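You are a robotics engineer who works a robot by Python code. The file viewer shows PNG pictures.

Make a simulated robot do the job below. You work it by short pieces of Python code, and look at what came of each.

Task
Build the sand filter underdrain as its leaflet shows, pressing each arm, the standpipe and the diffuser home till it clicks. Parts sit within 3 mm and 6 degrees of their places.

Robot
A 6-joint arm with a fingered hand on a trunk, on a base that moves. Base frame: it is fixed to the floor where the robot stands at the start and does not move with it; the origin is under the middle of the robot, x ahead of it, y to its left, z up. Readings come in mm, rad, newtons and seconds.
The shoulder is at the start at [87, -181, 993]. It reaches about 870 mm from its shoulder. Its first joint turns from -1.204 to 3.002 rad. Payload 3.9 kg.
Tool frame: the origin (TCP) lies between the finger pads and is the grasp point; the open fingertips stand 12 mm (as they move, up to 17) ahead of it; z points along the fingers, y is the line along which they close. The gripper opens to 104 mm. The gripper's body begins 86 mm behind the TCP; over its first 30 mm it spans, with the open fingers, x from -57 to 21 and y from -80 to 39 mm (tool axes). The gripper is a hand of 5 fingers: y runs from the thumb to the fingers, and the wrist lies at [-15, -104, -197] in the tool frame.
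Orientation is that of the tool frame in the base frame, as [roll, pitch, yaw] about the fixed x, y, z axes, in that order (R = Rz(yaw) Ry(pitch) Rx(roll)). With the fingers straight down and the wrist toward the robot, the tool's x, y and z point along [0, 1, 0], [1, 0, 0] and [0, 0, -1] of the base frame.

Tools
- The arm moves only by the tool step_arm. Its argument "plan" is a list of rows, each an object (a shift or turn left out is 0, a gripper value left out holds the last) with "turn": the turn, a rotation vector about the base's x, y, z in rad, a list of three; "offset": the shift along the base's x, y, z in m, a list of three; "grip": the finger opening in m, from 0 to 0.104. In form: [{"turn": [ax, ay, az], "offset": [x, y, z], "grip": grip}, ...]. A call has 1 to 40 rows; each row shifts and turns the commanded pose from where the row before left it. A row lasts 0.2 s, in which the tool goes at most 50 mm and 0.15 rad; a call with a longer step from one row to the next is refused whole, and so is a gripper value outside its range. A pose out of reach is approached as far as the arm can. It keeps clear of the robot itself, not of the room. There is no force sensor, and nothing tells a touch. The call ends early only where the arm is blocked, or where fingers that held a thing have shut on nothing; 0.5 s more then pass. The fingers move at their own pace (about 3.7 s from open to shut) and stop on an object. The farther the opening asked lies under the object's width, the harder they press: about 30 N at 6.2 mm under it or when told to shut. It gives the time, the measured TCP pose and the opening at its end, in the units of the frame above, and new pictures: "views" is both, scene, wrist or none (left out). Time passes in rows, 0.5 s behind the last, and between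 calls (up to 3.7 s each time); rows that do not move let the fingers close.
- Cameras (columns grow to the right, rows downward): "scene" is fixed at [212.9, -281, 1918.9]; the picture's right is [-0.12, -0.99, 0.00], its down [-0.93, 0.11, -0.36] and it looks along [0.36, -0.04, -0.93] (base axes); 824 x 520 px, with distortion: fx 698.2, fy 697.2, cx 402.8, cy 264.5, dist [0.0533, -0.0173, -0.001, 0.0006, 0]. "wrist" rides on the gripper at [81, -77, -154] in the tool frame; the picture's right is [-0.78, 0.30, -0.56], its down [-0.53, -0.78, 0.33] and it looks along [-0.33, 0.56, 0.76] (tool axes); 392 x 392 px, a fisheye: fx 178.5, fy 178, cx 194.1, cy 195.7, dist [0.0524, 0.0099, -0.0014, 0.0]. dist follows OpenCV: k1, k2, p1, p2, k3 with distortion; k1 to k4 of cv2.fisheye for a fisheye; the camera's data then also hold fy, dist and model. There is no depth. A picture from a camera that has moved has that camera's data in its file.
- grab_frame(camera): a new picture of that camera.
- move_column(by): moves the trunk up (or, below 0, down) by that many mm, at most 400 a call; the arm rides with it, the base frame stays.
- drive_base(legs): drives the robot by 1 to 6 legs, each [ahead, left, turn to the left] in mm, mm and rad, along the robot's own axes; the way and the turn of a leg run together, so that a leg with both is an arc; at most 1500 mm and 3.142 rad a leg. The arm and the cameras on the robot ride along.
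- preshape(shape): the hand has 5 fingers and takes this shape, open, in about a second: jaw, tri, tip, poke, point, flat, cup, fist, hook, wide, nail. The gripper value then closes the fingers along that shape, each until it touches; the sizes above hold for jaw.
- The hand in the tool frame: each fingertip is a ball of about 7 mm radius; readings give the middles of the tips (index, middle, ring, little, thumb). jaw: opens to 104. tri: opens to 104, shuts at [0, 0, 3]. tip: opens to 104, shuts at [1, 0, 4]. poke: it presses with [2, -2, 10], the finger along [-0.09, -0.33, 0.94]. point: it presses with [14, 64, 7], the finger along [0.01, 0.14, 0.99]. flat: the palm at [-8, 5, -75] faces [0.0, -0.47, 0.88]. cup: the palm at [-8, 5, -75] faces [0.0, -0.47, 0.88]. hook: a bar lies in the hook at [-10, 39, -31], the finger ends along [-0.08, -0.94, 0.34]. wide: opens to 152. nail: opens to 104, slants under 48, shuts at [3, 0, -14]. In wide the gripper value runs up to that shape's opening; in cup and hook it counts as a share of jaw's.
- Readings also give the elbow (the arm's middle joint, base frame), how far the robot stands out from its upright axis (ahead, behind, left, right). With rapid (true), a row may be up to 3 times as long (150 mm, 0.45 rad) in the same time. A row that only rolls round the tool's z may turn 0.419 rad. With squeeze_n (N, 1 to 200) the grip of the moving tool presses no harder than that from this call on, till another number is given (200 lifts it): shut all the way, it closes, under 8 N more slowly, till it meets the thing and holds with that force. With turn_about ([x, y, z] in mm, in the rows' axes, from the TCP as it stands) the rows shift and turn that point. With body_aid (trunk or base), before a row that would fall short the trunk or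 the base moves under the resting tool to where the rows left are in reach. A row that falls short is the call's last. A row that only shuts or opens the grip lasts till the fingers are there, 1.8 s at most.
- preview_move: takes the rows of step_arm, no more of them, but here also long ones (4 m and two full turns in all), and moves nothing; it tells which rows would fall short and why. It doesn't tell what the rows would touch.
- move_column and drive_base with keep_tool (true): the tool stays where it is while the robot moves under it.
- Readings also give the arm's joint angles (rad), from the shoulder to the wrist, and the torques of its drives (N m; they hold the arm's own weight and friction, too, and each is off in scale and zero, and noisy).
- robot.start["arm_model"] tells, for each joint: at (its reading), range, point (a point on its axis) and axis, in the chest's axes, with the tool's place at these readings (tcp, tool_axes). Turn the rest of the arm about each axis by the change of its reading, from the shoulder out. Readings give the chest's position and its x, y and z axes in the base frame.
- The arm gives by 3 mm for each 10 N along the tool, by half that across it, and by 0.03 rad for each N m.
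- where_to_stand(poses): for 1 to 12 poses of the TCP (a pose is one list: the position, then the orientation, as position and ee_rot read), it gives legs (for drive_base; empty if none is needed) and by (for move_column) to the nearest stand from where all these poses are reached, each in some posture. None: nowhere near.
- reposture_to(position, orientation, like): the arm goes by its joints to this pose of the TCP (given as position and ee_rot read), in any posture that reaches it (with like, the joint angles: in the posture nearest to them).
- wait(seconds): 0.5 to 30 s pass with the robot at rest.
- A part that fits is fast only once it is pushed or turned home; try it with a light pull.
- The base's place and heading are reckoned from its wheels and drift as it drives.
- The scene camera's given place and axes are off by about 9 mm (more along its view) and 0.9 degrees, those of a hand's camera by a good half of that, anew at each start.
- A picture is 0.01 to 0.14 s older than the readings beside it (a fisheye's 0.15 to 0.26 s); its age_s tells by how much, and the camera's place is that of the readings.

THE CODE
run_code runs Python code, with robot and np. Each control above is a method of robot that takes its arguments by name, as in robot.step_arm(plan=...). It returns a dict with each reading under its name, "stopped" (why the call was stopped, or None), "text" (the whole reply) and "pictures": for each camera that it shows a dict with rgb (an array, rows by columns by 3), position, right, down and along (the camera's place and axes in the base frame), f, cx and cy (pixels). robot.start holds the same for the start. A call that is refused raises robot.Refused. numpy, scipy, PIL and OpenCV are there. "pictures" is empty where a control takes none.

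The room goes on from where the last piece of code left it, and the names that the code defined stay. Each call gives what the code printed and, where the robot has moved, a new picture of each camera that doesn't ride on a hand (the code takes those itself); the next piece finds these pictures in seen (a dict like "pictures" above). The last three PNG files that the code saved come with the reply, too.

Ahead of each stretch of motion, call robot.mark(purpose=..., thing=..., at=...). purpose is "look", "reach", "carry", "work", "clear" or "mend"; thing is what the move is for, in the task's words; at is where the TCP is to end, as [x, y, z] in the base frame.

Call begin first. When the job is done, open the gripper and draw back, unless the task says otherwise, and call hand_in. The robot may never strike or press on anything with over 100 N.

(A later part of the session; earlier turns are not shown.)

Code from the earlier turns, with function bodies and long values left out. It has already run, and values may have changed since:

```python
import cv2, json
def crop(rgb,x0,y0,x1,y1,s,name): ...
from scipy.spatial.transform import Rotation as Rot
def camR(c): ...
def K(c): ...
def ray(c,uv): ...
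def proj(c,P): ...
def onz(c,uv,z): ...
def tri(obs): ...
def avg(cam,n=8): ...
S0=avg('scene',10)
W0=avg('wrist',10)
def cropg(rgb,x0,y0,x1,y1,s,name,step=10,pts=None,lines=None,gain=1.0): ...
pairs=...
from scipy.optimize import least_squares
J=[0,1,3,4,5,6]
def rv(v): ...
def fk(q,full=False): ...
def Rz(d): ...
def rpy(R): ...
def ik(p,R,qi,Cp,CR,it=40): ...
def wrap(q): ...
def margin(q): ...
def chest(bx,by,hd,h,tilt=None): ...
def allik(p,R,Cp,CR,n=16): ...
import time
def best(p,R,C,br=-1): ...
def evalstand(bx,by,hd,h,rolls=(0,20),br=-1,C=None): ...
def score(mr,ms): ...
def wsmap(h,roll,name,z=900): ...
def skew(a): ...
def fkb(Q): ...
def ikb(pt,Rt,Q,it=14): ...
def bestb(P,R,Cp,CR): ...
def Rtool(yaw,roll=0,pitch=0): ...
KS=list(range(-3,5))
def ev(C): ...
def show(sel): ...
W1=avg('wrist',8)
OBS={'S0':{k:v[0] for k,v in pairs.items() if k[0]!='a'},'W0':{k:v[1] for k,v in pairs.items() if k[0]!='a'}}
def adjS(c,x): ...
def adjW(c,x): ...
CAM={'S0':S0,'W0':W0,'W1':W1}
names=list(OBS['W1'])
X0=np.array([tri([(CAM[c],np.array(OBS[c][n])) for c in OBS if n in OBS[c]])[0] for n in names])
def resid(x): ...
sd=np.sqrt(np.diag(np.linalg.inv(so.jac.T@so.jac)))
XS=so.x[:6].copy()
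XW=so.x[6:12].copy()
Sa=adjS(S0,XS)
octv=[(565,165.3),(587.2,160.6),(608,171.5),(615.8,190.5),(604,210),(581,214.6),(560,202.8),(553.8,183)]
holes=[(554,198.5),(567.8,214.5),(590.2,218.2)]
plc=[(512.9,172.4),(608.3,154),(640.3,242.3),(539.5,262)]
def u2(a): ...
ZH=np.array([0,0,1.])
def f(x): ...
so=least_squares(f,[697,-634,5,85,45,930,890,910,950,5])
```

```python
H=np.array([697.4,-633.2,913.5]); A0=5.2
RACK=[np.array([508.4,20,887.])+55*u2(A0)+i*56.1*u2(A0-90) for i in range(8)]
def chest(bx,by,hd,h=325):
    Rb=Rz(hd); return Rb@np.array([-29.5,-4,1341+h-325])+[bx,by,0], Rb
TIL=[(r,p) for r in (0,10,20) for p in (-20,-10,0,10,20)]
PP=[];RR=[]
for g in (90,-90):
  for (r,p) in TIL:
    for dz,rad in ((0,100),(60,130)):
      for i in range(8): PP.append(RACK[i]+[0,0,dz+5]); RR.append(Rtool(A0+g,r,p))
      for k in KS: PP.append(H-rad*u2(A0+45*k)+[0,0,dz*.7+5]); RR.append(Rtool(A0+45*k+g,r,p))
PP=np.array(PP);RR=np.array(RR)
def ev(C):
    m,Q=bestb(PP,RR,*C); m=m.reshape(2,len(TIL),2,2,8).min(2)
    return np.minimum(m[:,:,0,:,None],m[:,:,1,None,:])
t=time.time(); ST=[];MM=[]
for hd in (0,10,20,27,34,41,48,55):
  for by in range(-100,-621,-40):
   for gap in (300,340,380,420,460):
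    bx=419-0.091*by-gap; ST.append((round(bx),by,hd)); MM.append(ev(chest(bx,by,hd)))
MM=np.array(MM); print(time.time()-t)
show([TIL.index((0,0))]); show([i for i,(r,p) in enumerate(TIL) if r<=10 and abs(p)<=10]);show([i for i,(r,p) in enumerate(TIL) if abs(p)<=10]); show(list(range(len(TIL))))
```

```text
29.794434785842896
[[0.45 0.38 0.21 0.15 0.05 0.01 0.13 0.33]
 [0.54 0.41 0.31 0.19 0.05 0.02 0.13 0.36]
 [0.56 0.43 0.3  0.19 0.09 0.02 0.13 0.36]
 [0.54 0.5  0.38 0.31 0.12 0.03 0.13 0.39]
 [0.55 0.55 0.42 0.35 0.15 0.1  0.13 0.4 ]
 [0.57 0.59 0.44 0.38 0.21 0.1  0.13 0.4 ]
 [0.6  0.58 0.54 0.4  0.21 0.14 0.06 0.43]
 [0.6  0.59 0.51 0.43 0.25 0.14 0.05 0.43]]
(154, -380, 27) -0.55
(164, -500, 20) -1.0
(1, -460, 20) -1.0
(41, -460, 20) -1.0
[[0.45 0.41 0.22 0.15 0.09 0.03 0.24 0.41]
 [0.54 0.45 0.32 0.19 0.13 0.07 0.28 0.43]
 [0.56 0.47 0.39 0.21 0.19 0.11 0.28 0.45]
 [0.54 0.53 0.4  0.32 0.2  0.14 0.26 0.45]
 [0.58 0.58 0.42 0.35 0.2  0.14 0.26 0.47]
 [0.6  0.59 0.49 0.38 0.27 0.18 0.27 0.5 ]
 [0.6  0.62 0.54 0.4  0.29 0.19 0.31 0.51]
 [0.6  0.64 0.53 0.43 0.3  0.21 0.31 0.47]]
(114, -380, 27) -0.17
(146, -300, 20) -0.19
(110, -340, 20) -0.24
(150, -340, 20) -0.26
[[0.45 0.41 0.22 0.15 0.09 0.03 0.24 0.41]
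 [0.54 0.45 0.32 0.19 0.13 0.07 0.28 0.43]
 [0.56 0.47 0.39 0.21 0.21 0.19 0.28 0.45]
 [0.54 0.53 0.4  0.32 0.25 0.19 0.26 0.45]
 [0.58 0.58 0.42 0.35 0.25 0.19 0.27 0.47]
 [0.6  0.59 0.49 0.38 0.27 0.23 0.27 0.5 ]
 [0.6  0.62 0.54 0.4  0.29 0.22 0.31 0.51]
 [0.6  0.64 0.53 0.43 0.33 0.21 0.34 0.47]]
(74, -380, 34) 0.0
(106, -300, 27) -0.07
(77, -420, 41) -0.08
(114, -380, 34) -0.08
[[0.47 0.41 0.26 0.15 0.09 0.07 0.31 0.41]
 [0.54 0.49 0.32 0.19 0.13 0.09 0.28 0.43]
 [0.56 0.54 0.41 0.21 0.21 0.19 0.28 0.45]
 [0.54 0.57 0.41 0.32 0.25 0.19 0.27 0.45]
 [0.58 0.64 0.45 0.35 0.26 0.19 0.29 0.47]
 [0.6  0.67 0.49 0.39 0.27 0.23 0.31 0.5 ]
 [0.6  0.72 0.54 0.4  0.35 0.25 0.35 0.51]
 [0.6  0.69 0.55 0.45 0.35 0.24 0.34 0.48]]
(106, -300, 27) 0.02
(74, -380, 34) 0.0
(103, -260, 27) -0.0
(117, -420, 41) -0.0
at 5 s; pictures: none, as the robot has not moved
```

```python
from scipy.optimize import milp, LinearConstraint, Bounds
import scipy.sparse as sp
TIL=[(0,0),(10,0),(0,10),(0,-10),(10,10),(10,-10)]
GR=[(g,r,p) for g in (90,-90) for (r,p) in TIL]
PP=[];RR=[]
for g,r,p in GR:
    for dz,rad in ((0,100),(60,130)):
      for i in range(8): PP.append(RACK[i]+[0,0,dz+5]); RR.append(Rtool(A0+g,r,p))
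      for k in KS: PP.append(H-rad*u2(A0+45*k)+[0,0,dz*.7+5]); RR.append(Rtool(A0+45*k+g,r,p))
PP=np.array(PP);RR=np.array(RR)
t=time.time(); ST=[];MM=[]
for hd in (-20,-10,0,10,20,30,40):
  for by in range(150,-621,-40):
   for gap in (300,350,400,450):
    bx=419-0.091*by-gap; ST.append((round(bx),by,hd)); MM.append(bestb(PP,RR,*chest(bx,by,hd))[0].reshape(len(GR),2,2,8).min(1))
MM=np.array(MM); print(time.time()-t)
def plan(n,thr,gs):
    ok=MM[:,gs]>=thr; fl=ok.reshape(len(ST),-1); keep=[]
    for s in np.argsort(-fl.sum(1)):
        if not any((fl[k]>=fl[s]).all() for k in keep): keep.append(s)
    ok=ok[keep]; ns=len(keep); G=len(gs); T=2*n-1
    ix=np.arange(n*ns).reshape(n,ns); iy=n*ns+np.arange(2*8*G*T).reshape(2,8,G,T); N=iy.max()+1
    A=[];lo=[];hi=[]
    def add(terms,l,h):
        a=np.zeros(N)
        for i,c in terms: a[i]+=c
        A.append(a);lo.append(l);hi.append(h)
    for t in range(n): add([(ix[t],1)],1,1)
    for w in range(2):
      for i in range(8):
        add([(iy[w,i],1)],1,1)
        for g in range(G):
          for t in range(T): add([(iy[w,i,g,t],1),(ix[(t+w)//2],-1.*ok[:,g,w,i])],-1,0)
    for t in range(T):
        for g in range(G): add([(iy[0,:,g,t],1),(iy[1,:,g,t],-1)],0,0)
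        if t%2: add([(iy[0,:,:,t],1)],0,1)
    for a,ka in enumerate(KS):
      for b,kb in enumerate(KS):
        if ka%2==0 and kb%2: add([(iy[1,a],np.arange(T)*1.),(iy[1,b],-np.arange(T)*1.)],-99,0)
    r=milp(np.zeros(N),constraints=LinearConstraint(sp.csr_matrix(np.array(A)),lo,hi),integrality=np.ones(N),bounds=Bounds(0,1),options={'time_limit':6})
    if r.x is None: return None
    x=r.x>.5; out=[ST[keep[np.argmax(x[ix[t]])]] for t in range(n)]
    for t in range(T):
        for g in range(G):
            if x[iy[0,:,g,t]].any(): out.append((t/2,GR[gs[g]],(np.where(x[iy[0,:,g,t]])[0]+1).tolist(),[KS[k] for k in np.where(x[iy[1,:,g,t]])[0]]))
    return out
for gs in ([0,6],[0,1,6,7]):
  for n in (2,3,4,5):
    last=None
    for thr in (0.03,0.08,0.12,0.16,0.2):
        o=plan(n,thr,gs)
        if o is None: break
        last=(thr,o)
    print(gs,n,last)
```

```text
12.796104192733765
[0, 6] 2 None
[0, 6] 3 (0.08, [(103, -370, 40), (42, -250, 20), (160, -450, 10), (0.0, (90, 0, 0), [1], [4]), (0.5, (90, 0, 0), [2], [-2]), (1.0, (90, 0, 0), [3, 4, 5], [-3, -1, 0]), (1.0, (-90, 0, 0), [7, 8], [1, 2]), (1.5, (-90, 0, 0), [6], [3])])
[0, 6] 4 (0.16, [(95, -290, 40), (-1, -330, 20), (-16, -170, 20), (60, -450, 40), (0.0, (90, 0, 0), [1], [4]), (1.0, (-90, 0, 0), [8], [2]), (2.0, (90, 0, 0), [2, 3], [-2, -1]), (2.0, (-90, 0, 0), [6, 7], [0, 1]), (2.5, (-90, 0, 0), [5], [3]), (3.0, (90, 0, 0), [4], [-3])])
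[0, 6] 5 (0.2, [(13, 70, 10), (-1, -330, 30), (95, -290, 40), (31, -130, 10), (64, -490, 30), (0.5, (-90, 0, 0), [3], [2]), (1.0, (90, 0, 0), [4, 5], [-2, 0]), (2.0, (90, 0, 0), [1, 2], [-3, 4]), (3.0, (-90, 0, 0), [7], [1]), (3.5, (-90, 0, 0), [8], [3]), (4.0, (90, 0, 0), [6], [-1])])
[0, 1, 6, 7] 2 (0.03, [(142, -250, 40), (60, -450, 30), (0.0, (90, 0, 0), [1], [4]), (0.0, (90, 10, 0), [3], [2]), (0.5, (90, 10, 0), [2], [0]), (1.0, (90, 0, 0), [4, 5], [-3, -2]), (1.0, (90, 10, 0), [6, 8], [-1, 1]), (1.0, (-90, 0, 0), [7], [3])])
[0, 1, 6, 7] 3 (0.12, [(99, -330, 40), (-1, -330, 20), (106, -410, 40), (0.0, (90, 0, 0), [2], [4]), (0.5, (90, 0, 0), [1], [-2]), (1.0, (90, 10, 0), [5, 6], [-1, 0]), (1.0, (-90, 0, 0), [8], [2]), (1.0, (-90, 10, 0), [7], [1]), (2.0, (90, 0, 0), [3], [-3]), (2.0, (90, 10, 0), [4], [3])])
[0, 1, 6, 7] 4 (0.16, [(-45, 150, 10), (42, -250, 20), (149, -330, 30), (-16, -170, 20), (0.5, (-90, 0, 0), [1], [2]), (1.0, (90, 10, 0), [4], [0]), (1.5, (90, 0, 0), [3], [4]), (2.0, (90, 0, 0), [5, 7], [-3, -2]), (2.0, (90, 10, 0), [8], [3]), (3.0, (90, 0, 0), [2], [-1]), (3.0, (-90, 0, 0), [6], [1])])
[0, 1, 6, 7] 5 (0.2, [(5, 150, 10), (-1, -330, 30), (160, -450, 20), (31, -130, 40), (71, -570, 40), (0.5, (-90, 0, 0), [2], [2]), (1.0, (90, 0, 0), [3, 4], [-2, 0]), (1.5, (90, 0, 0), [7], [4]), (3.0, (90, 0, 0), [1], [-3]), (3.5, (-90, 10, 0), [8], [3]), (4.0, (90, 0, 0), [5], [-1]), (4.0, (90, 10, 0), [6], [1])])
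at 5 s; pictures: none, as the robot has not moved
```

```python
for a,b in [((255,296),(232,295)),((251,320),(229,318)),((257,338),(238,348)),((166,255),(151,257))]:
    print(tri([(adjW(W0,XW),np.array(a,float)),(adjW(W1,XW),np.array(b,float))]), onz(adjW(W1,XW),b,0))
def jobposes(jobs):
    P=[];R=[]
    for kind,i,g in jobs:
        gg=90 if g=='A' else -90
        for dz,rad in ((0,100),(0,130),(70,130)):
            if kind=='p': P.append(RACK[i-1]+[0,0,dz+5]); R.append(Rtool(A0+gg))
            else: P.append(H-rad*u2(A0+45*i)+[0,0,dz*.7+5]); R.append(Rtool(A0+45*i+gg))
    return np.array(P),np.array(R)
def beststand(jobs,n=5,extra=None,mingap=300):
    P,R=jobposes(jobs); out=[]
    if extra is not None: P=np.vstack([P,extra[0]]); R=np.vstack([R,extra[1]])
    for hd in range(-10,51,5):
      for by in range(100,-601,-25):
        for gap in range(mingap,481,30):
            bx=419-0.091*by-gap; m=bestb(P,R,*chest(bx,by,hd))[0]; out.append((round(m.min(),3),round(bx),by,hd))
    out.sort(reverse=True); print(out[:n]); print(bestb(P,R,*chest(*out[0][1:]))[0].round(2)); return out
o=beststand([('p',8,'B'),('s',0,'B'),('p',7,'B'),('s',2,'B'),('p',3,'A'),('s',-2,'A')])
o=beststand([('p',1,'A'),('s',4,'A'),('p',2,'A'),('s',-3,'A')])
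o=beststand([('p',4,'A'),('s',-1,'A'),('p',6,'B'),('s',1,'B'),('p',5,'B')])
```

```text
(array([  479.087, -1819.09 ,   133.707]), [array([-0. ,  0.3]), array([ 0. , -0.3])]) [  499.703 -1955.145     0.   ]
(array([  236.542, -1948.372,    46.393]), [array([-0.1,  1.2]), array([ 0.2, -1.1])]) [  224.244 -1998.462     0.   ]
(array([   33.667, -1763.342,   359.137]), [array([4.9, 9.5]), array([-4. , -8.7])]) [ -122.846 -2290.845     0.   ]
(array([ 523.537, -827.728,   66.819]), [array([-0. , -0.1]), array([0. , 0.1])]) [ 537.679 -848.809    0.   ]
[(np.float64(0.065), 26, -300, 20), (np.float64(0.046), 54, -275, 20), (np.float64(0.039), 54, -275, 15), (np.float64(0.039), 29, -325, 20), (np.float64(0.03), 135, -175, 15)]
[0.25 0.25 0.1  0.25 0.19 0.07 0.16 0.16 0.1  0.47 0.18 0.47 0.15 0.15 0.13 0.87 0.8  0.72]
[(np.float64(0.251), 89, -325, 45), (np.float64(0.228), 91, -350, 45), (np.float64(0.216), 95, -400, 50), (np.float64(0.2), 93, -375, 45), (np.float64(0.195), 93, -375, 50)]
[0.28 0.28 0.26 0.39 0.26 0.37 0.36 0.36 0.36 0.34 0.49 0.31]
[(np.float64(0.15), -15, -175, 20), (np.float64(0.127), 13, -150, 15), (np.float64(0.115), -13, -200, 20), (np.float64(0.114), 40, -125, 15), (np.float64(0.101), -43, -200, 30)]
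[0.46 0.46 0.28 0.31 0.51 0.42 0.3  0.3  0.15 0.4  0.46 0.45 0.22 0.22 0.16]
at 5 s; pictures: none, as the robot has not moved
```

```python
jobs=[('p',8,'B'),('s',0,'B'),('p',7,'B'),('s',2,'B'),('p',3,'A'),('s',-2,'A')]
P,R=jobposes(jobs)
for stn in [(26,-300,20),(0,-320,20),(10,-310,20)]:
    m,Q=bestb(P,R,*chest(*stn)); print(stn); print(np.c_[m,Q].round(2))
```

```text
(26, -300, 20)
[[ 0.25  0.61 -0.15  0.92 -0.73 -1.75  1.87]
 [ 0.25  0.61 -0.15  0.92 -0.73 -1.75  1.87]
 [ 0.1   0.64 -0.16  1.1  -0.78 -1.91  1.73]
 [ 0.25  0.35  0.43  1.31 -0.24 -1.75  1.62]
 [ 0.19  0.24  0.46  1.47 -0.2  -1.81  1.65]
 [ 0.07  0.27  0.5   1.57 -0.17 -1.94  1.61]
 [ 0.16  0.69 -0.24  0.77 -0.77 -1.74  1.97]
 [ 0.16  0.69 -0.24  0.77 -0.77 -1.74  1.97]
 [ 0.1   0.7  -0.26  0.97 -0.82 -1.9   1.83]
 [ 0.47  0.55  0.78  0.82  0.82 -0.92 -0.3 ]
 [ 0.18  0.74  0.78  0.53  0.86 -0.88 -0.53]
 [ 0.47  0.61  0.85  0.82  0.87 -1.01 -0.33]
 [ 0.15  0.84 -0.25  0.73  0.44 -1.32 -1.2 ]
 [ 0.15  0.84 -0.25  0.73  0.44 -1.32 -1.2 ]
 [ 0.13  0.82 -0.27  0.99  0.4  -1.53 -1.1 ]
 [ 0.87  0.37  0.47  1.36  0.34 -1.12  0.18]
 [ 0.8   0.38  0.4   1.39  0.26 -1.15  0.2 ]
 [ 0.72  0.41  0.43  1.5   0.29 -1.28  0.22]]
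(0, -320, 20)
[[ 0.25  0.75 -0.15  0.68 -0.71 -1.69  1.95]
 [ 0.25  0.75 -0.15  0.68 -0.71 -1.69  1.95]
 [ 0.15  0.76 -0.17  0.9  -0.74 -1.86  1.81]
 [ 0.3   0.46  0.37  1.17 -0.32 -1.71  1.61]
 [ 0.23  0.35  0.39  1.34 -0.28 -1.78  1.62]
 [ 0.1   0.38  0.42  1.44 -0.26 -1.9   1.57]
 [ 0.09  0.87 -0.23  0.44 -0.72 -1.65  2.09]
 [ 0.09  0.87 -0.23  0.44 -0.72 -1.65  2.09]
 [ 0.15  0.84 -0.25  0.73 -0.76 -1.84  1.93]
 [ 0.24  0.76  0.7   0.59  0.73 -0.89 -0.4 ]
 [-1.    0.88  0.71  0.38  0.77 -0.86 -0.56]
 [ 0.25  0.82  0.77  0.6   0.75 -0.98 -0.43]
 [-1.    1.12 -0.23  0.2   0.52 -1.08 -1.29]
 [-1.    1.12 -0.23  0.2   0.52 -1.08 -1.29]
 [ 0.14  1.01 -0.26  0.63  0.45 -1.37 -1.14]
 [ 0.8   0.49  0.4   1.22  0.28 -1.1   0.14]
 [ 0.74  0.5   0.34  1.24  0.2  -1.12  0.16]
 [ 0.75  0.52  0.36  1.36  0.22 -1.25  0.18]]
(10, -310, 20)
[[ 0.25  0.69 -0.15  0.79 -0.72 -1.72  1.91]
 [ 0.25  0.69 -0.15  0.79 -0.72 -1.72  1.91]
 [ 0.13  0.71 -0.16  0.99 -0.76 -1.88  1.77]
 [ 0.28  0.42  0.39  1.23 -0.29 -1.73  1.61]
 [ 0.22  0.31  0.42  1.39 -0.25 -1.79  1.63]
 [ 0.09  0.34  0.46  1.49 -0.22 -1.92  1.58]
 [ 0.17  0.78 -0.23  0.6  -0.74 -1.7   2.03]
 [ 0.17  0.78 -0.23  0.6  -0.74 -1.7   2.03]
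 [ 0.14  0.78 -0.25  0.84 -0.79 -1.87  1.88]
 [ 0.33  0.68  0.73  0.68  0.77 -0.91 -0.37]
 [-1.    0.76  0.75  0.55  0.81 -0.89 -0.5 ]
 [ 0.33  0.75  0.8   0.68  0.79 -1.   -0.4 ]
 [-0.07  1.08 -0.23  0.28  0.53 -1.12 -1.3 ]
 [-0.07  1.08 -0.23  0.28  0.53 -1.12 -1.3 ]
 [ 0.14  0.91 -0.26  0.81  0.42 -1.45 -1.12]
 [ 0.83  0.44  0.43  1.28  0.3  -1.11  0.15]
 [ 0.77  0.45  0.36  1.3   0.23 -1.13  0.17]
 [ 0.74  0.48  0.4   1.41  0.25 -1.27  0.19]]
at 5 s; pictures: none, as the robot has not moved
```

```python
RDG=r
def drive_to(bx,by,hd,**kw):
    global RDG
    x,y,h=RDG['robot x, y, heading']; th=np.radians(hd)-h
    d=rv([0,0,-h])[:2,:2]@np.array([bx-x,by-y])
    V=np.array([[np.sin(th),-(1-np.cos(th))],[1-np.cos(th),np.sin(th)]])/th if abs(th)>1e-6 else np.eye(2)
    l=np.linalg.solve(V,d)
    RDG=robot.drive_base(legs=[[float(l[0]),float(l[1]),float(th)]],**kw); return RDG
robot.mark(purpose='reach',thing='arm',at=[600,-365,890])
r=drive_to(26,-305,20); print(r['text'])
RDG=r=robot.preshape(shape='tri'); print(r['text'])
W2=avg('wrist',8); W2['rd']=r
cropg(W2['rgb'],0,0,392,392,3,'a.png',step=20)
```

```text
Traceback (most recent call last):
  File "code20", line 11, in <module>
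    r=drive_to(26,-305,20); print(r['text'])
  File "code20", line 5, in drive_to
    x,y,h=RDG['robot x, y, heading']; th=np.radians(hd)-h
          ~~~^^^^^^^^^^^^^^^^^^^^^^^
TypeError: 'int' object is not subscriptable
at 5 s; pictures: none, as the robot has not moved
```

```python
RDG=W1['rd']
r=drive_to(26,-305,20); print(r['text'])
RDG=r=robot.preshape(shape='tri'); print(r['text'])
W2=avg('wrist',8); W2['rd']=r
cropg(W2['rgb'],0,0,392,392,3,'a.png',step=20)
```

```text
time_s: 7.8
position: [446.9, -585.4, 1446.3]
ee_rot: [3.139, -0.005, 1.924]
grip_width: 103.8
shape: jaw
fingertips: [[6.2, 57.9, 2.9], [-10.8, 58.7, 4.5], [-27.9, 58.8, -0.3], [-42.7, 57.1, -19.3], [-0.2, -58.5, 2.2]]
joint angles: [0.73, 2.098, 0.0, 2.054, 2.082, -1.41, 0.419]
joint torques: [2.0, 9.02, 0.04, -2.97, -0.82, 0.87, 0.0]
elbow: [113.0, -758.9, 1484.5]
trunk travel left (down, up): [-444.0, 13.0]
robot x, y, heading: [30.3, -295.9, 0.351]
stands out: [370.0, 284.0, 284.0, 552.0]
chest position: [1.0, -311.3, 1340.6]
chest axes: [[0.9384, 0.3455, 0.0], [-0.3455, 0.9384, 0.0044], [0.0015, -0.0041, 1.0]]
time_s: 8.7
position: [447.4, -584.3, 1446.6]
ee_rot: [3.141, -0.003, 1.924]
grip_width: 102.0
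shape: tri
fingertips: [[8.4, 58.2, 2.0], [-9.7, 59.0, 3.7], [-25.0, -8.0, -49.5], [-36.3, -7.9, -55.5], [0.1, -60.5, 1.9]]
joint angles: [0.73, 2.101, 0.0, 2.054, 2.084, -1.408, 0.419]
joint torques: [1.87, 8.89, 0.16, -3.49, -0.85, 0.84, -0.03]
elbow: [116.4, -760.2, 1487.0]
trunk travel left (down, up): [-444.0, 13.0]
robot x, y, heading: [30.3, -295.9, 0.351]
stands out: [370.0, 284.0, 284.0, 551.0]
chest position: [0.6, -311.4, 1341.4]
chest axes: [[0.9384, 0.3455, 0.0], [-0.3455, 0.9384, 0.0038], [0.0014, -0.0036, 1.0]]
at 9 s; pictures: scene, a.png
```

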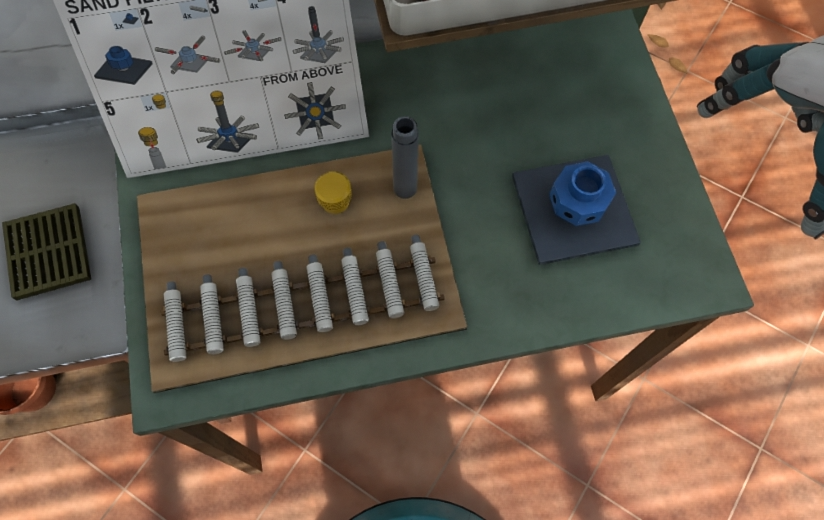

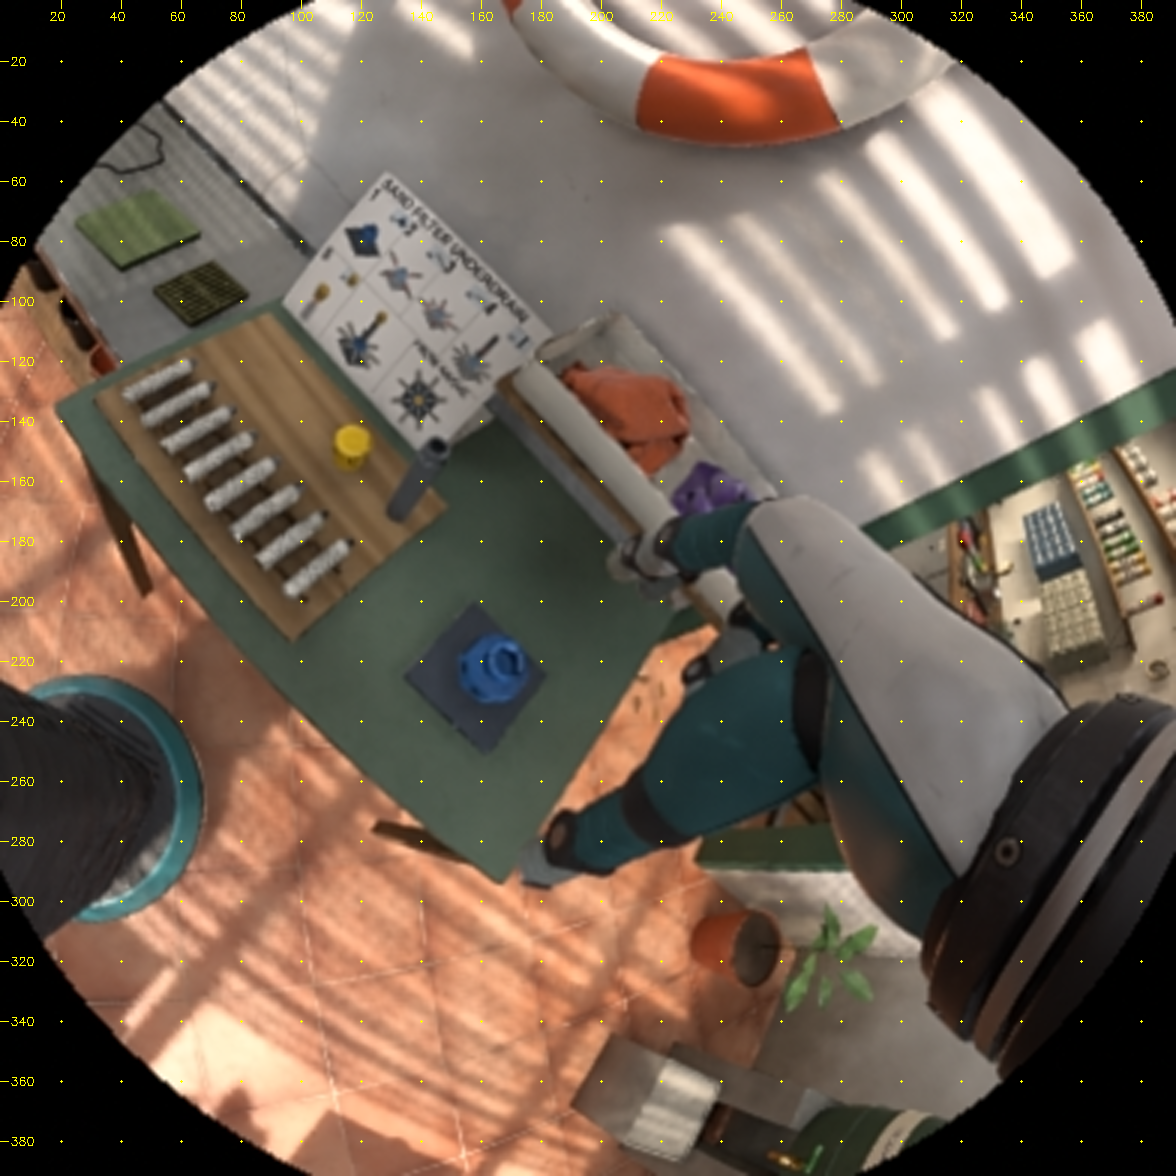

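```python
def curC(): return np.array(RDG['chest position']),np.array(RDG['chest axes']).T
def curP(rd=None):
    rd=rd or RDG
    return np.array(rd['position']),Rot.from_euler('xyz',rd['ee_rot']).as_matrix()
def q7(Q): q=np.zeros(7); q[J]=Q; return q
Pm=np.array([575,-500,1000.]); Rm=Rtool(-25)
m,Q=bestb(Pm[None],Rm[None],*curC()); print(m,Q)
qa=np.array(RDG['joint angles']); qb=q7(Q[0]); Cp,CR=curC()
for s in np.linspace(0,1,11):
    p,R,pts,axs=fk(qa+(qb-qa)*s,True); print((CR@p+Cp).round(),(CR@R[:,2]).round(2),(CR@pts[2]+Cp).round(),(CR@pts[4]+Cp).round())
p0,Rr=curP(W2['rd']); CT=Rr.T@(W2['position']-p0); CRT=Rr.T@camR(W2); print(CT,CRT)
def wcam(p,R):
    d={k:W0[k] for k in('f','fy','cx','cy','dist','model')}; d['position']=p+R@CT; d['right'],d['down'],d['along']=(R@CRT).T; return d
print(proj(wcam(Pm,Rm),[H,RACK[7],RACK[0]]))
```

```text
[0.333] [[ 0.181  0.325  1.953 -0.131 -1.674  0.76 ]]
[ 444. -581. 1450.] [ 0.  0. -1.] [ 112. -764. 1487.] [ 350. -631. 1647.]
[ 491. -590. 1420.] [ 0.03 -0.02 -1.  ] [ 160. -773. 1450.] [ 392. -635. 1615.]
[ 535. -594. 1384.] [ 0.05 -0.02 -1.  ] [ 202. -774. 1406.] [ 429. -635. 1577.]
[ 573. -593. 1343.] [ 0.07 -0.02 -1.  ] [ 236. -766. 1357.] [ 461. -630. 1533.]
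[ 604. -588. 1297.] [ 0.09 -0.01 -1.  ] [ 262. -751. 1305.] [ 487. -620. 1485.]
[ 625. -580. 1247.] [ 0.1 -0.  -1. ] [ 278. -729. 1251.] [ 504. -605. 1433.]
[ 637. -568. 1195.] [ 0.1   0.01 -1.  ] [ 284. -700. 1198.] [ 514. -586. 1381.]
[ 638. -554. 1142.] [ 0.09  0.01 -1.  ] [ 280. -664. 1149.] [ 515. -563. 1329.]
[ 627. -538. 1091.] [ 0.07  0.01 -1.  ] [ 266. -625. 1104.] [ 508. -535. 1280.]
[ 606. -520. 1043.] [ 0.04  0.01 -1.  ] [ 244. -581. 1067.] [ 494. -504. 1236.]
[ 575. -500. 1000.] [-0.  0. -1.] [ 215. -534. 1039.] [ 474. -469. 1197.]
[  81.917  -76.885 -153.901] [[-0.776 -0.533 -0.336]
 [ 0.294 -0.778  0.556]
 [-0.558  0.333  0.761]]
[[ 220.421  181.663]
 [  67.019  217.346]
 [-141.426  197.349]]
at 9 s; pictures: none, as the robot has not moved
```

```python
for yaw in (-50,-60,-70):
  for Pm in ([575,-500,990.],[590,-510,970.]):
    Pm=np.array(Pm); Rm=Rtool(yaw); m,Q=bestb(Pm[None],Rm[None],*curC()); print(yaw,Pm,m,Q,proj(wcam(Pm,Rm),[H,RACK[7]]).round().tolist())
```

```text
-50 [ 575. -500.  990.] [0.217] [[ 0.283  0.182  1.781 -0.431 -1.79   1.039]] [[196.0, 153.0], [64.0, 261.0]]
-50 [ 590. -510.  970.] [0.289] [[ 0.285  0.213  1.699 -0.393 -1.718  1.077]] [[202.0, 155.0], [59.0, 276.0]]
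-60 [ 575. -500.  990.] [0.152] [[ 0.332  0.152  1.707 -0.508 -1.855  1.167]] [[183.0, 144.0], [69.0, 279.0]]
-60 [ 590. -510.  970.] [0.222] [[ 0.336  0.182  1.624 -0.468 -1.785  1.208]] [[189.0, 146.0], [69.0, 295.0]]
-70 [ 575. -500.  990.] [0.083] [[ 0.383  0.133  1.627 -0.561 -1.924  1.303]] [[168.0, 138.0], [79.0, 295.0]]
-70 [ 590. -510.  970.] [0.151] [[ 0.388  0.162  1.543 -0.518 -1.856  1.345]] [[175.0, 140.0], [82.0, 313.0]]
at 9 s; pictures: none, as the robot has not moved
```

```python
Pm=np.array([590,-500,975.]); Rm=Rtool(-60); m,Q=bestb(Pm[None],Rm[None],*curC())
robot.mark(purpose='reach',thing='arm',at=[600,-365,890])
RDG=robot.reposture_to(position=Pm.tolist(),orientation=rpy(Rm).tolist(),like=q7(Q[0]).tolist()); print(RDG['text'])
VIEWS={'W0':W0,'W1':W1,'W2':W2}; W0['stand']=W1['stand']=0; W2['stand']=1; STAND=1
def snap(name=None,n=8,save='a.png'):
    w=avg('wrist',n); w['rd']=RDG; w['stand']=STAND; name=name or f'W{len(VIEWS)}'; w['name']=name; VIEWS[name]=w
    w['S']=avg('scene',2)
    if save: cropg(w['rgb'],0,0,392,392,3,save,step=20)
    return w
W3=snap()
```

```text
time_s: 14.3
position: [590.9, -500.9, 975.7]
ee_rot: [3.142, 0.0, 0.528]
grip_width: 102.0
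shape: tri
fingertips: [[8.4, 58.2, 2.0], [-9.7, 59.0, 3.7], [-24.9, -7.0, -54.6], [-36.6, -8.6, -60.8], [0.1, -60.5, 1.9]]
joint angles: [0.346, 0.159, 0.0, 1.644, -0.497, -1.806, 1.189]
joint torques: [13.14, 2.88, 0.06, 6.46, -1.17, 0.27, -0.03]
elbow: [248.0, -464.9, 1043.8]
trunk travel left (down, up): [-444.0, 13.0]
robot x, y, heading: [30.3, -295.9, 0.351]
stands out: [488.0, 284.0, 284.0, 465.0]
chest position: [1.9, -308.7, 1341.4]
chest axes: [[0.9384, 0.3455, -0.0016], [-0.3455, 0.9384, 0.0025], [0.0024, -0.0018, 1.0]]
at 14 s; pictures: scene, a.png
```

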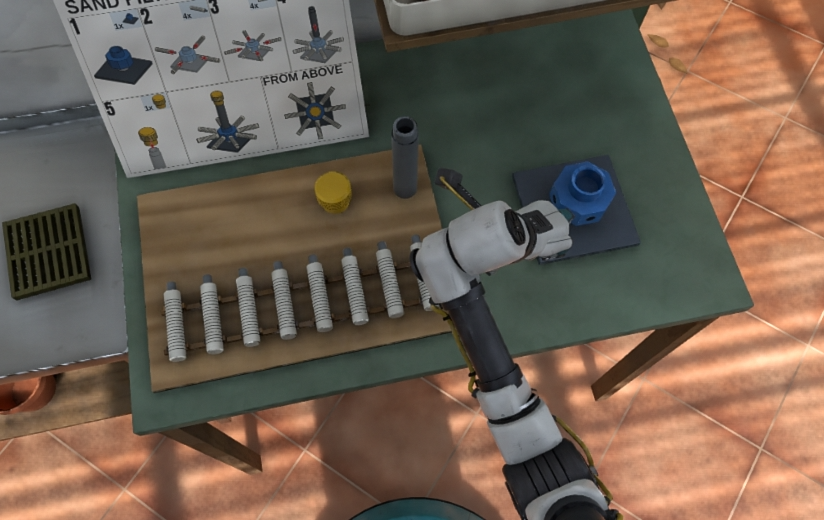

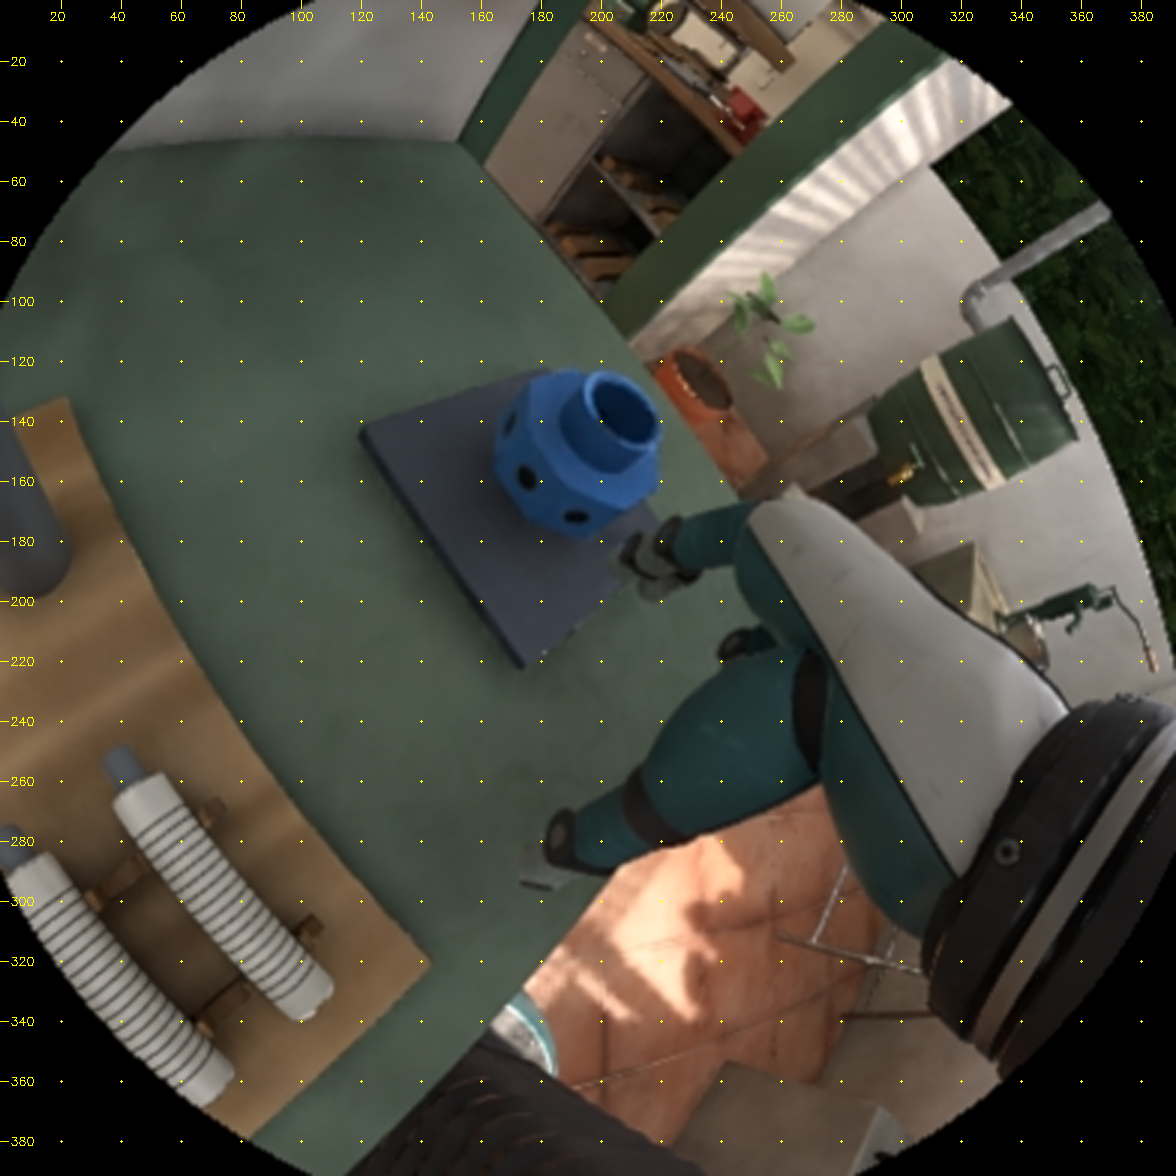

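```python
from scipy.ndimage import map_coordinates, gaussian_filter
M=dict(bx=655.2,by=-166,ba=5.2,bl=168.3,bw=243,bz=867.8, tx=454.7,ta=5.2,tl=486.4,tr=486.4,tz=855,
 hx=697.4,hy=-633.2,pa=5.2,pw=84.5,pz=866.3,pb=855,ha=5.3,ap=45,zt=933.7,zb=894,zs=913.3,rh=7.7,zn=959,rn=24.5,ri=20,
 ar=12.5,al=107,sr=7,sl=15,az=885, sx=765,sy=-354.7,spr=18,sz=1057,spi=12.5, dx=750.8,dy=-236.7,dz=921,dr=29, ebS=0,ebW=0)
for i in range(8):
    c=RACK[i]; M[f'x{i}']=c[0]; M[f'y{i}']=c[1]; M[f'a{i}']=5.2
for n,v in zip('012345',XS): M['S'+n]=v
for n,v in zip('012345',XW): M['W'+n]=v
CH={'blue':(-1,0,1),'R':(1,0,0),'BG':(0,-1,.6),'B':(0,0,1),'dark':(0,-.5,-1),'BR':(-.7,0,1),'Y':(.7,.7,-1),'k':(-.5,-.5,-.5)}
def U(a): a=np.radians(a); return np.stack([np.cos(a),np.sin(a),0*a],-1)
def fline(a,b,n,ins,vis=True,m=.06):
    t=np.linspace(m,1-m,n)[:,None]; d=(b-a)/np.linalg.norm(b-a)
    return a+(b-a)*t,np.tile(d,(n,1)),np.tile(ins,(n,1)),np.full(n,bool(vis))
def fcirc(c,e1,e2,r,n):
    a=(np.arange(n)+.5)*2*np.pi/n; o=np.cos(a)[:,None]*e1+np.sin(a)[:,None]*e2
    return c+r*o,-np.sin(a)[:,None]*e1+np.cos(a)[:,None]*e2,-o,np.ones(n,bool)
def cr(a,b): return np.array([a[1]*b[2]-a[2]*b[1],a[2]*b[0]-a[0]*b[2],a[0]*b[1]-a[1]*b[0]])
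def fsil(a,b,r,cp,n,s,m=.06):
    d=(b-a)/np.linalg.norm(b-a); v=cp-a; v=v-d*(v@d); L=np.linalg.norm(v); v/=L; w=cr(d,v)
    o=v*r/L+s*w*np.sqrt(max(1e-6,1-(r/L)**2)); return fline(a+r*o,b+r*o,n,-o,m=m)
def fend(c,d,r,cp,n):   # outline part of an end circle, d = outward axis
    e1=cr(d,ZH) if abs(d[2])<.7 else cr(d,np.array([1.,0,0])); e1/=np.linalg.norm(e1); e2=cr(d,e1)
    P,T,I,V=fcirc(c,e1,e2,r,n); v=cp-P; vp=v-np.outer(v@d,d); f=-(I*vp).sum(1)/np.linalg.norm(vp,axis=1)
    V=(f<-.45) if (cp-c)@d>0 else (f>.45)
    return P,T,I-d,V
def farm(F,nm,c,d,M,cp):
    a=c-d*M['al']/2; b=c+d*M['al']/2; e=b+d*M['sl']
    for s in(1,-1):
        F[f'{nm}_s{s}']=('B',fsil(a,b,M['ar'],cp,20,s)); F[f'{nm}_g{s}']=('BR',fsil(b,e,M['sr'],cp,4,s,m=.27))
    F[nm+'_ea']=('B',fend(a,-d,M['ar']-.5,cp,20)); F[nm+'_eb']=('B',fend(b,d,M['ar']-.3,cp,20)); F[nm+'_ge']=('BR',fend(e,d,M['sr']-.7,cp,8))
def armpose(M,key):
    if key[0]=='r': i=key[1]; return np.array([M[f'x{i}'],M[f'y{i}'],M['az']]),u2(M[f'a{i}'])
    d=u2(M['ha']+45*key[1]); return np.array([M['hx'],M['hy'],M['zs']])-d*(M['ap']+M['al']/2),d
def feats(M,cp,v):
    F={}
    c=np.array([M['bx'],M['by'],M['bz']]); e=u2(M['ba']); f=u2(M['ba']+90)
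    for s in(1,-1):
        F[f'b0{s}']=('R',fline(c+s*e*M['bl']-f*M['bw'],c+s*e*M['bl']+f*M['bw'],40,-s*e,m=.02))
        F[f'b1{s}']=('R',fline(c+s*f*M['bw']-e*M['bl'],c+s*f*M['bw']+e*M['bl'],40,-s*f,m=.02))
    h=np.array([M['hx'],M['hy'],0])
    for k in range(4):
        e=u2(M['pa']+90*k); f=u2(M['pa']+90*k+90); c=h+e*M['pw']+M['pz']*ZH
        F[f'p{k}']=('BG',fline(c-f*M['pw'],c+f*M['pw'],20,-e,(cp-c)@e<0))
        F[f'pt{k}']=('B',fline(c-f*M['pw'],c+f*M['pw'],12,-e,(cp-c)@e>0.2*(cp-c)[2]))
    w=M['ap']*np.tan(np.pi/8)
    for k in range(8):
        e=u2(M['ha']+45*k); f=u2(M['ha']+45*k+90); c=h+e*M['ap']; vv=cp-c-M['zs']*ZH; fc=vv@e/np.linalg.norm(vv)
        F[f'ht{k}']=('blue',fline(c-f*w+M['zt']*ZH,c+f*w+M['zt']*ZH,8,-e,fc<-.01,.12))
        F[f'hb{k}']=('blue',fline(c-f*w+M['zb']*ZH,c+f*w+M['zb']*ZH,8,-e,fc>.03,.12))
        P,T,I,V=fcirc(c+M['zs']*ZH,f,ZH,M['rh'],16); F[f'ho{k}']=('dark',(P,T,I,V&(fc*v['f']*15/np.linalg.norm(vv)>2.8)))
    ex=np.array([1.,0,0]); ey=np.array([0,1.,0])
    P,T,I,V=fcirc(h+M['zn']*ZH,ex,ey,M['ri'],32); F['hi']=('dark',(P,T,I,V))
    for key in v.get('arms',[('r',i) for i in range(8)]):
        farm(F,f'{key[0]}{key[1]}',*armpose(M,key),M,cp)
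    if v.get('pipe',True):
        s=np.array([M['sx'],M['sy'],0])
        for q in(1,-1): F[f'sp{q}']=('BR',fsil(s+M['bz']*ZH,s+(M['sz']-25)*ZH,M['spr'],cp,24,q))
        F['spi']=('k',fcirc(s+M['sz']*ZH,ex,ey,M['spi'],16))
    if v.get('dif',True):
        F['df']=('Y',fcirc(np.array([M['dx'],M['dy'],M['dz']]),ex,ey,M['dr'],24))
    return F
def incyl(X,a,d,L,r):
    Y=X-a; t=Y@d; return (t>0.5)&(t<L-.5)&((Y*Y).sum(-1)-t*t<(r-.5)**2)
def occluded(M,P,cp,v):
    d=cp-P; d/=np.linalg.norm(d,axis=1)[:,None]; X=P[:,None]+d[:,None]*np.r_[np.arange(1.5,60,1.5),np.arange(60,300,5)][None,:,None]
    h=np.array([M['hx'],M['hy'],0]); o=((X-h)@U(M['ha']+45*np.arange(8.)).T).max(-1)<M['ap']-.5; o&=(X[...,2]>M['zb']+.5)&(X[...,2]<M['zt']-.5)
    o|=incyl(X,h+(M['zt']-2)*ZH,ZH,M['zn']-M['zt']+2,M['rn'])
    al=[armpose(M,k) for k in v.get('arms',[('r',i) for i in range(8)])]+v.get('occ',[])
    for c,dd in al: o|=incyl(X,c-dd*M['al']/2,dd,M['al'],M['ar'])|incyl(X,c,dd,M['al']/2+M['sl'],M['sr'])
    if v.get('pipe',True): o|=incyl(X,np.array([M['sx'],M['sy'],M['bz']]),ZH,M['sz']-M['bz'],M['spr'])
    if v.get('dif',True): o|=incyl(X,np.array([M['dx'],M['dy'],M['bz']]),ZH,M['dz']-M['bz'],M['dr'])
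    return o.any(1)
def vcam(M,n):
    v=VIEWS[n]
    if n[0]=='S': return adjS(v,np.array([M['S'+i] for i in '012345']))
    c=adjW(v,np.array([M['W'+i] for i in '012345'])); R=camR(c); p=c['position']; t=np.array(v['rd']['position'])
    x=np.array([M.get(f'{n}_{i}',0) for i in range(6)]); Q=rv(x[3:]); p=t+x[:3]+Q@(p-t); R=Q@R
    s=v['stand']; Q=rv([0,0,M.get(f'st{s}_2',0)]); o=np.array([650,-450,0.]); p=o+Q@(p-o)+[M.get(f'st{s}_0',0),M.get(f'st{s}_1',0),0]; R=Q@R
    c['position']=p; c['right'],c['down'],c['along']=R.T; return c
def polymask(shape,polys,circ=False):
    m=np.ones(shape,np.uint8)
    for p in polys: cv2.fillPoly(m,[np.array(p,np.int32)],0)
    if circ: yy,xx=np.mgrid[:shape[0],:shape[1]]; m[np.hypot(xx-194,yy-195.7)>207]=0
    m[:4]=0;m[-4:]=0;m[:,:4]=0;m[:,-4:]=0
    return m
MOPEN=polymask((392,392),[[(198,180),(220,167),(262,160),(392,230),(392,392),(310,340),(262,275),(200,298),(170,300),(168,280),(205,248),(235,212),(235,200),(210,204)]],True)
for n in VIEWS: VIEWS[n]['mask']=MOPEN
VIEWS['S0']=S0; S0['mask']=polymask((520,824),[])
def search(v,c,P,T,I,ch,rng_):
    uv=np.atleast_2d(proj(c,P)); t=np.atleast_2d(proj(c,P+.2*T))-uv; t/=np.linalg.norm(t,axis=1)[:,None]+1e-12; nn=np.c_[-t[:,1],t[:,0]]
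    nn*=np.sign(((np.atleast_2d(proj(c,P+.2*I))-uv)*nn).sum(1))[:,None]
    key='ch'+ch
    if key not in v: v[key]=gaussian_filter(v['rgbf']@np.array(CH[ch],float),.5)
    s=np.arange(-rng_-1,rng_+1.01,.125); pr=0
    for o in(-.7,0,.7):
        X=uv[:,None]+nn[:,None]*s[None,:,None]+o*t[:,None]; pr=pr+cv2.remap(v[key].astype(np.float32),X[...,0].astype(np.float32),X[...,1].astype(np.float32),cv2.INTER_CUBIC)/3
    g=pr[:,16:]-pr[:,:-16]; s=s[8:-8]; k=g.argmax(1); gm=g.max(1)
    w=np.clip(g-.7*gm[:,None],0,None)*(np.abs(s[None]-s[k][:,None])<1.2); d=(w*s).sum(1)/(w.sum(1)+1e-9)
    Hh,Ww=v['mask'].shape; ok=(k>1)&(k<len(s)-2)&(gm>6)&(v['mask'][np.clip(uv[:,1].round().astype(int),0,Hh-1),np.clip(uv[:,0].round().astype(int),0,Ww-1)]>0)
    return uv+nn*d[:,None],nn,ok
def measure(M,n,rng_,fe=None):
    v=VIEWS[n]; c=vcam(M,n); out={}
    for k,(ch,(P,T,I,V)) in (fe or feats)(M,c['position'],v).items():
        if not V.any(): continue
        uv,nn,ok=search(v,c,P,T,I,ch,rng_); ok&=V
        if not ok.any(): continue
        ok&=~occluded(M,P,c['position'],v)
        if ok.any(): out[k]=(ok,uv[ok],nn[ok])
    return out
def vres(M,n,me,fe=None):
    if not me: return np.zeros(0)
    v=VIEWS[n]; c=vcam(M,n); F=(fe or feats)(M,c['position'],v)
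    P=np.vstack([F[k][1][0][me[k][0]] for k in me]); uv=np.vstack([me[k][1] for k in me]); nn=np.vstack([me[k][2] for k in me])
    eb=np.concatenate([np.full(len(me[k][1]),M['eb'+n[0]] if ('_s' in k or '_e' in k) else 0) for k in me])
    return ((proj(c,P)-uv)*nn).sum(-1)-eb
def overlay(M,n,box,s,name,fe=None,gain=1.3):
    v=VIEWS[n]; c=vcam(M,n); L=[]
    for k,(ch,(P,T,I,V)) in (fe or feats)(M,c['position'],v).items():
        V=V&~occluded(M,P,c['position'],v)
        for p,t in zip(P[V],T[V]):
            l=proj(c,[p-.7*t,p+.7*t])
            if np.abs(l).max()<2000: L.append(l)
    cropg(v['rgb'],*box,s,name,step=20,lines=L,gain=gain)
overlay(M,'W3',(0,100,260,392),4,'a.png'); overlay(M,'W2',(0,80,220,300),5,'b.png'); overlay(M,'S0',(120,100,660,400),3,'c.png')
```

```text
at 14 s; pictures: a.png, b.png, c.png
```

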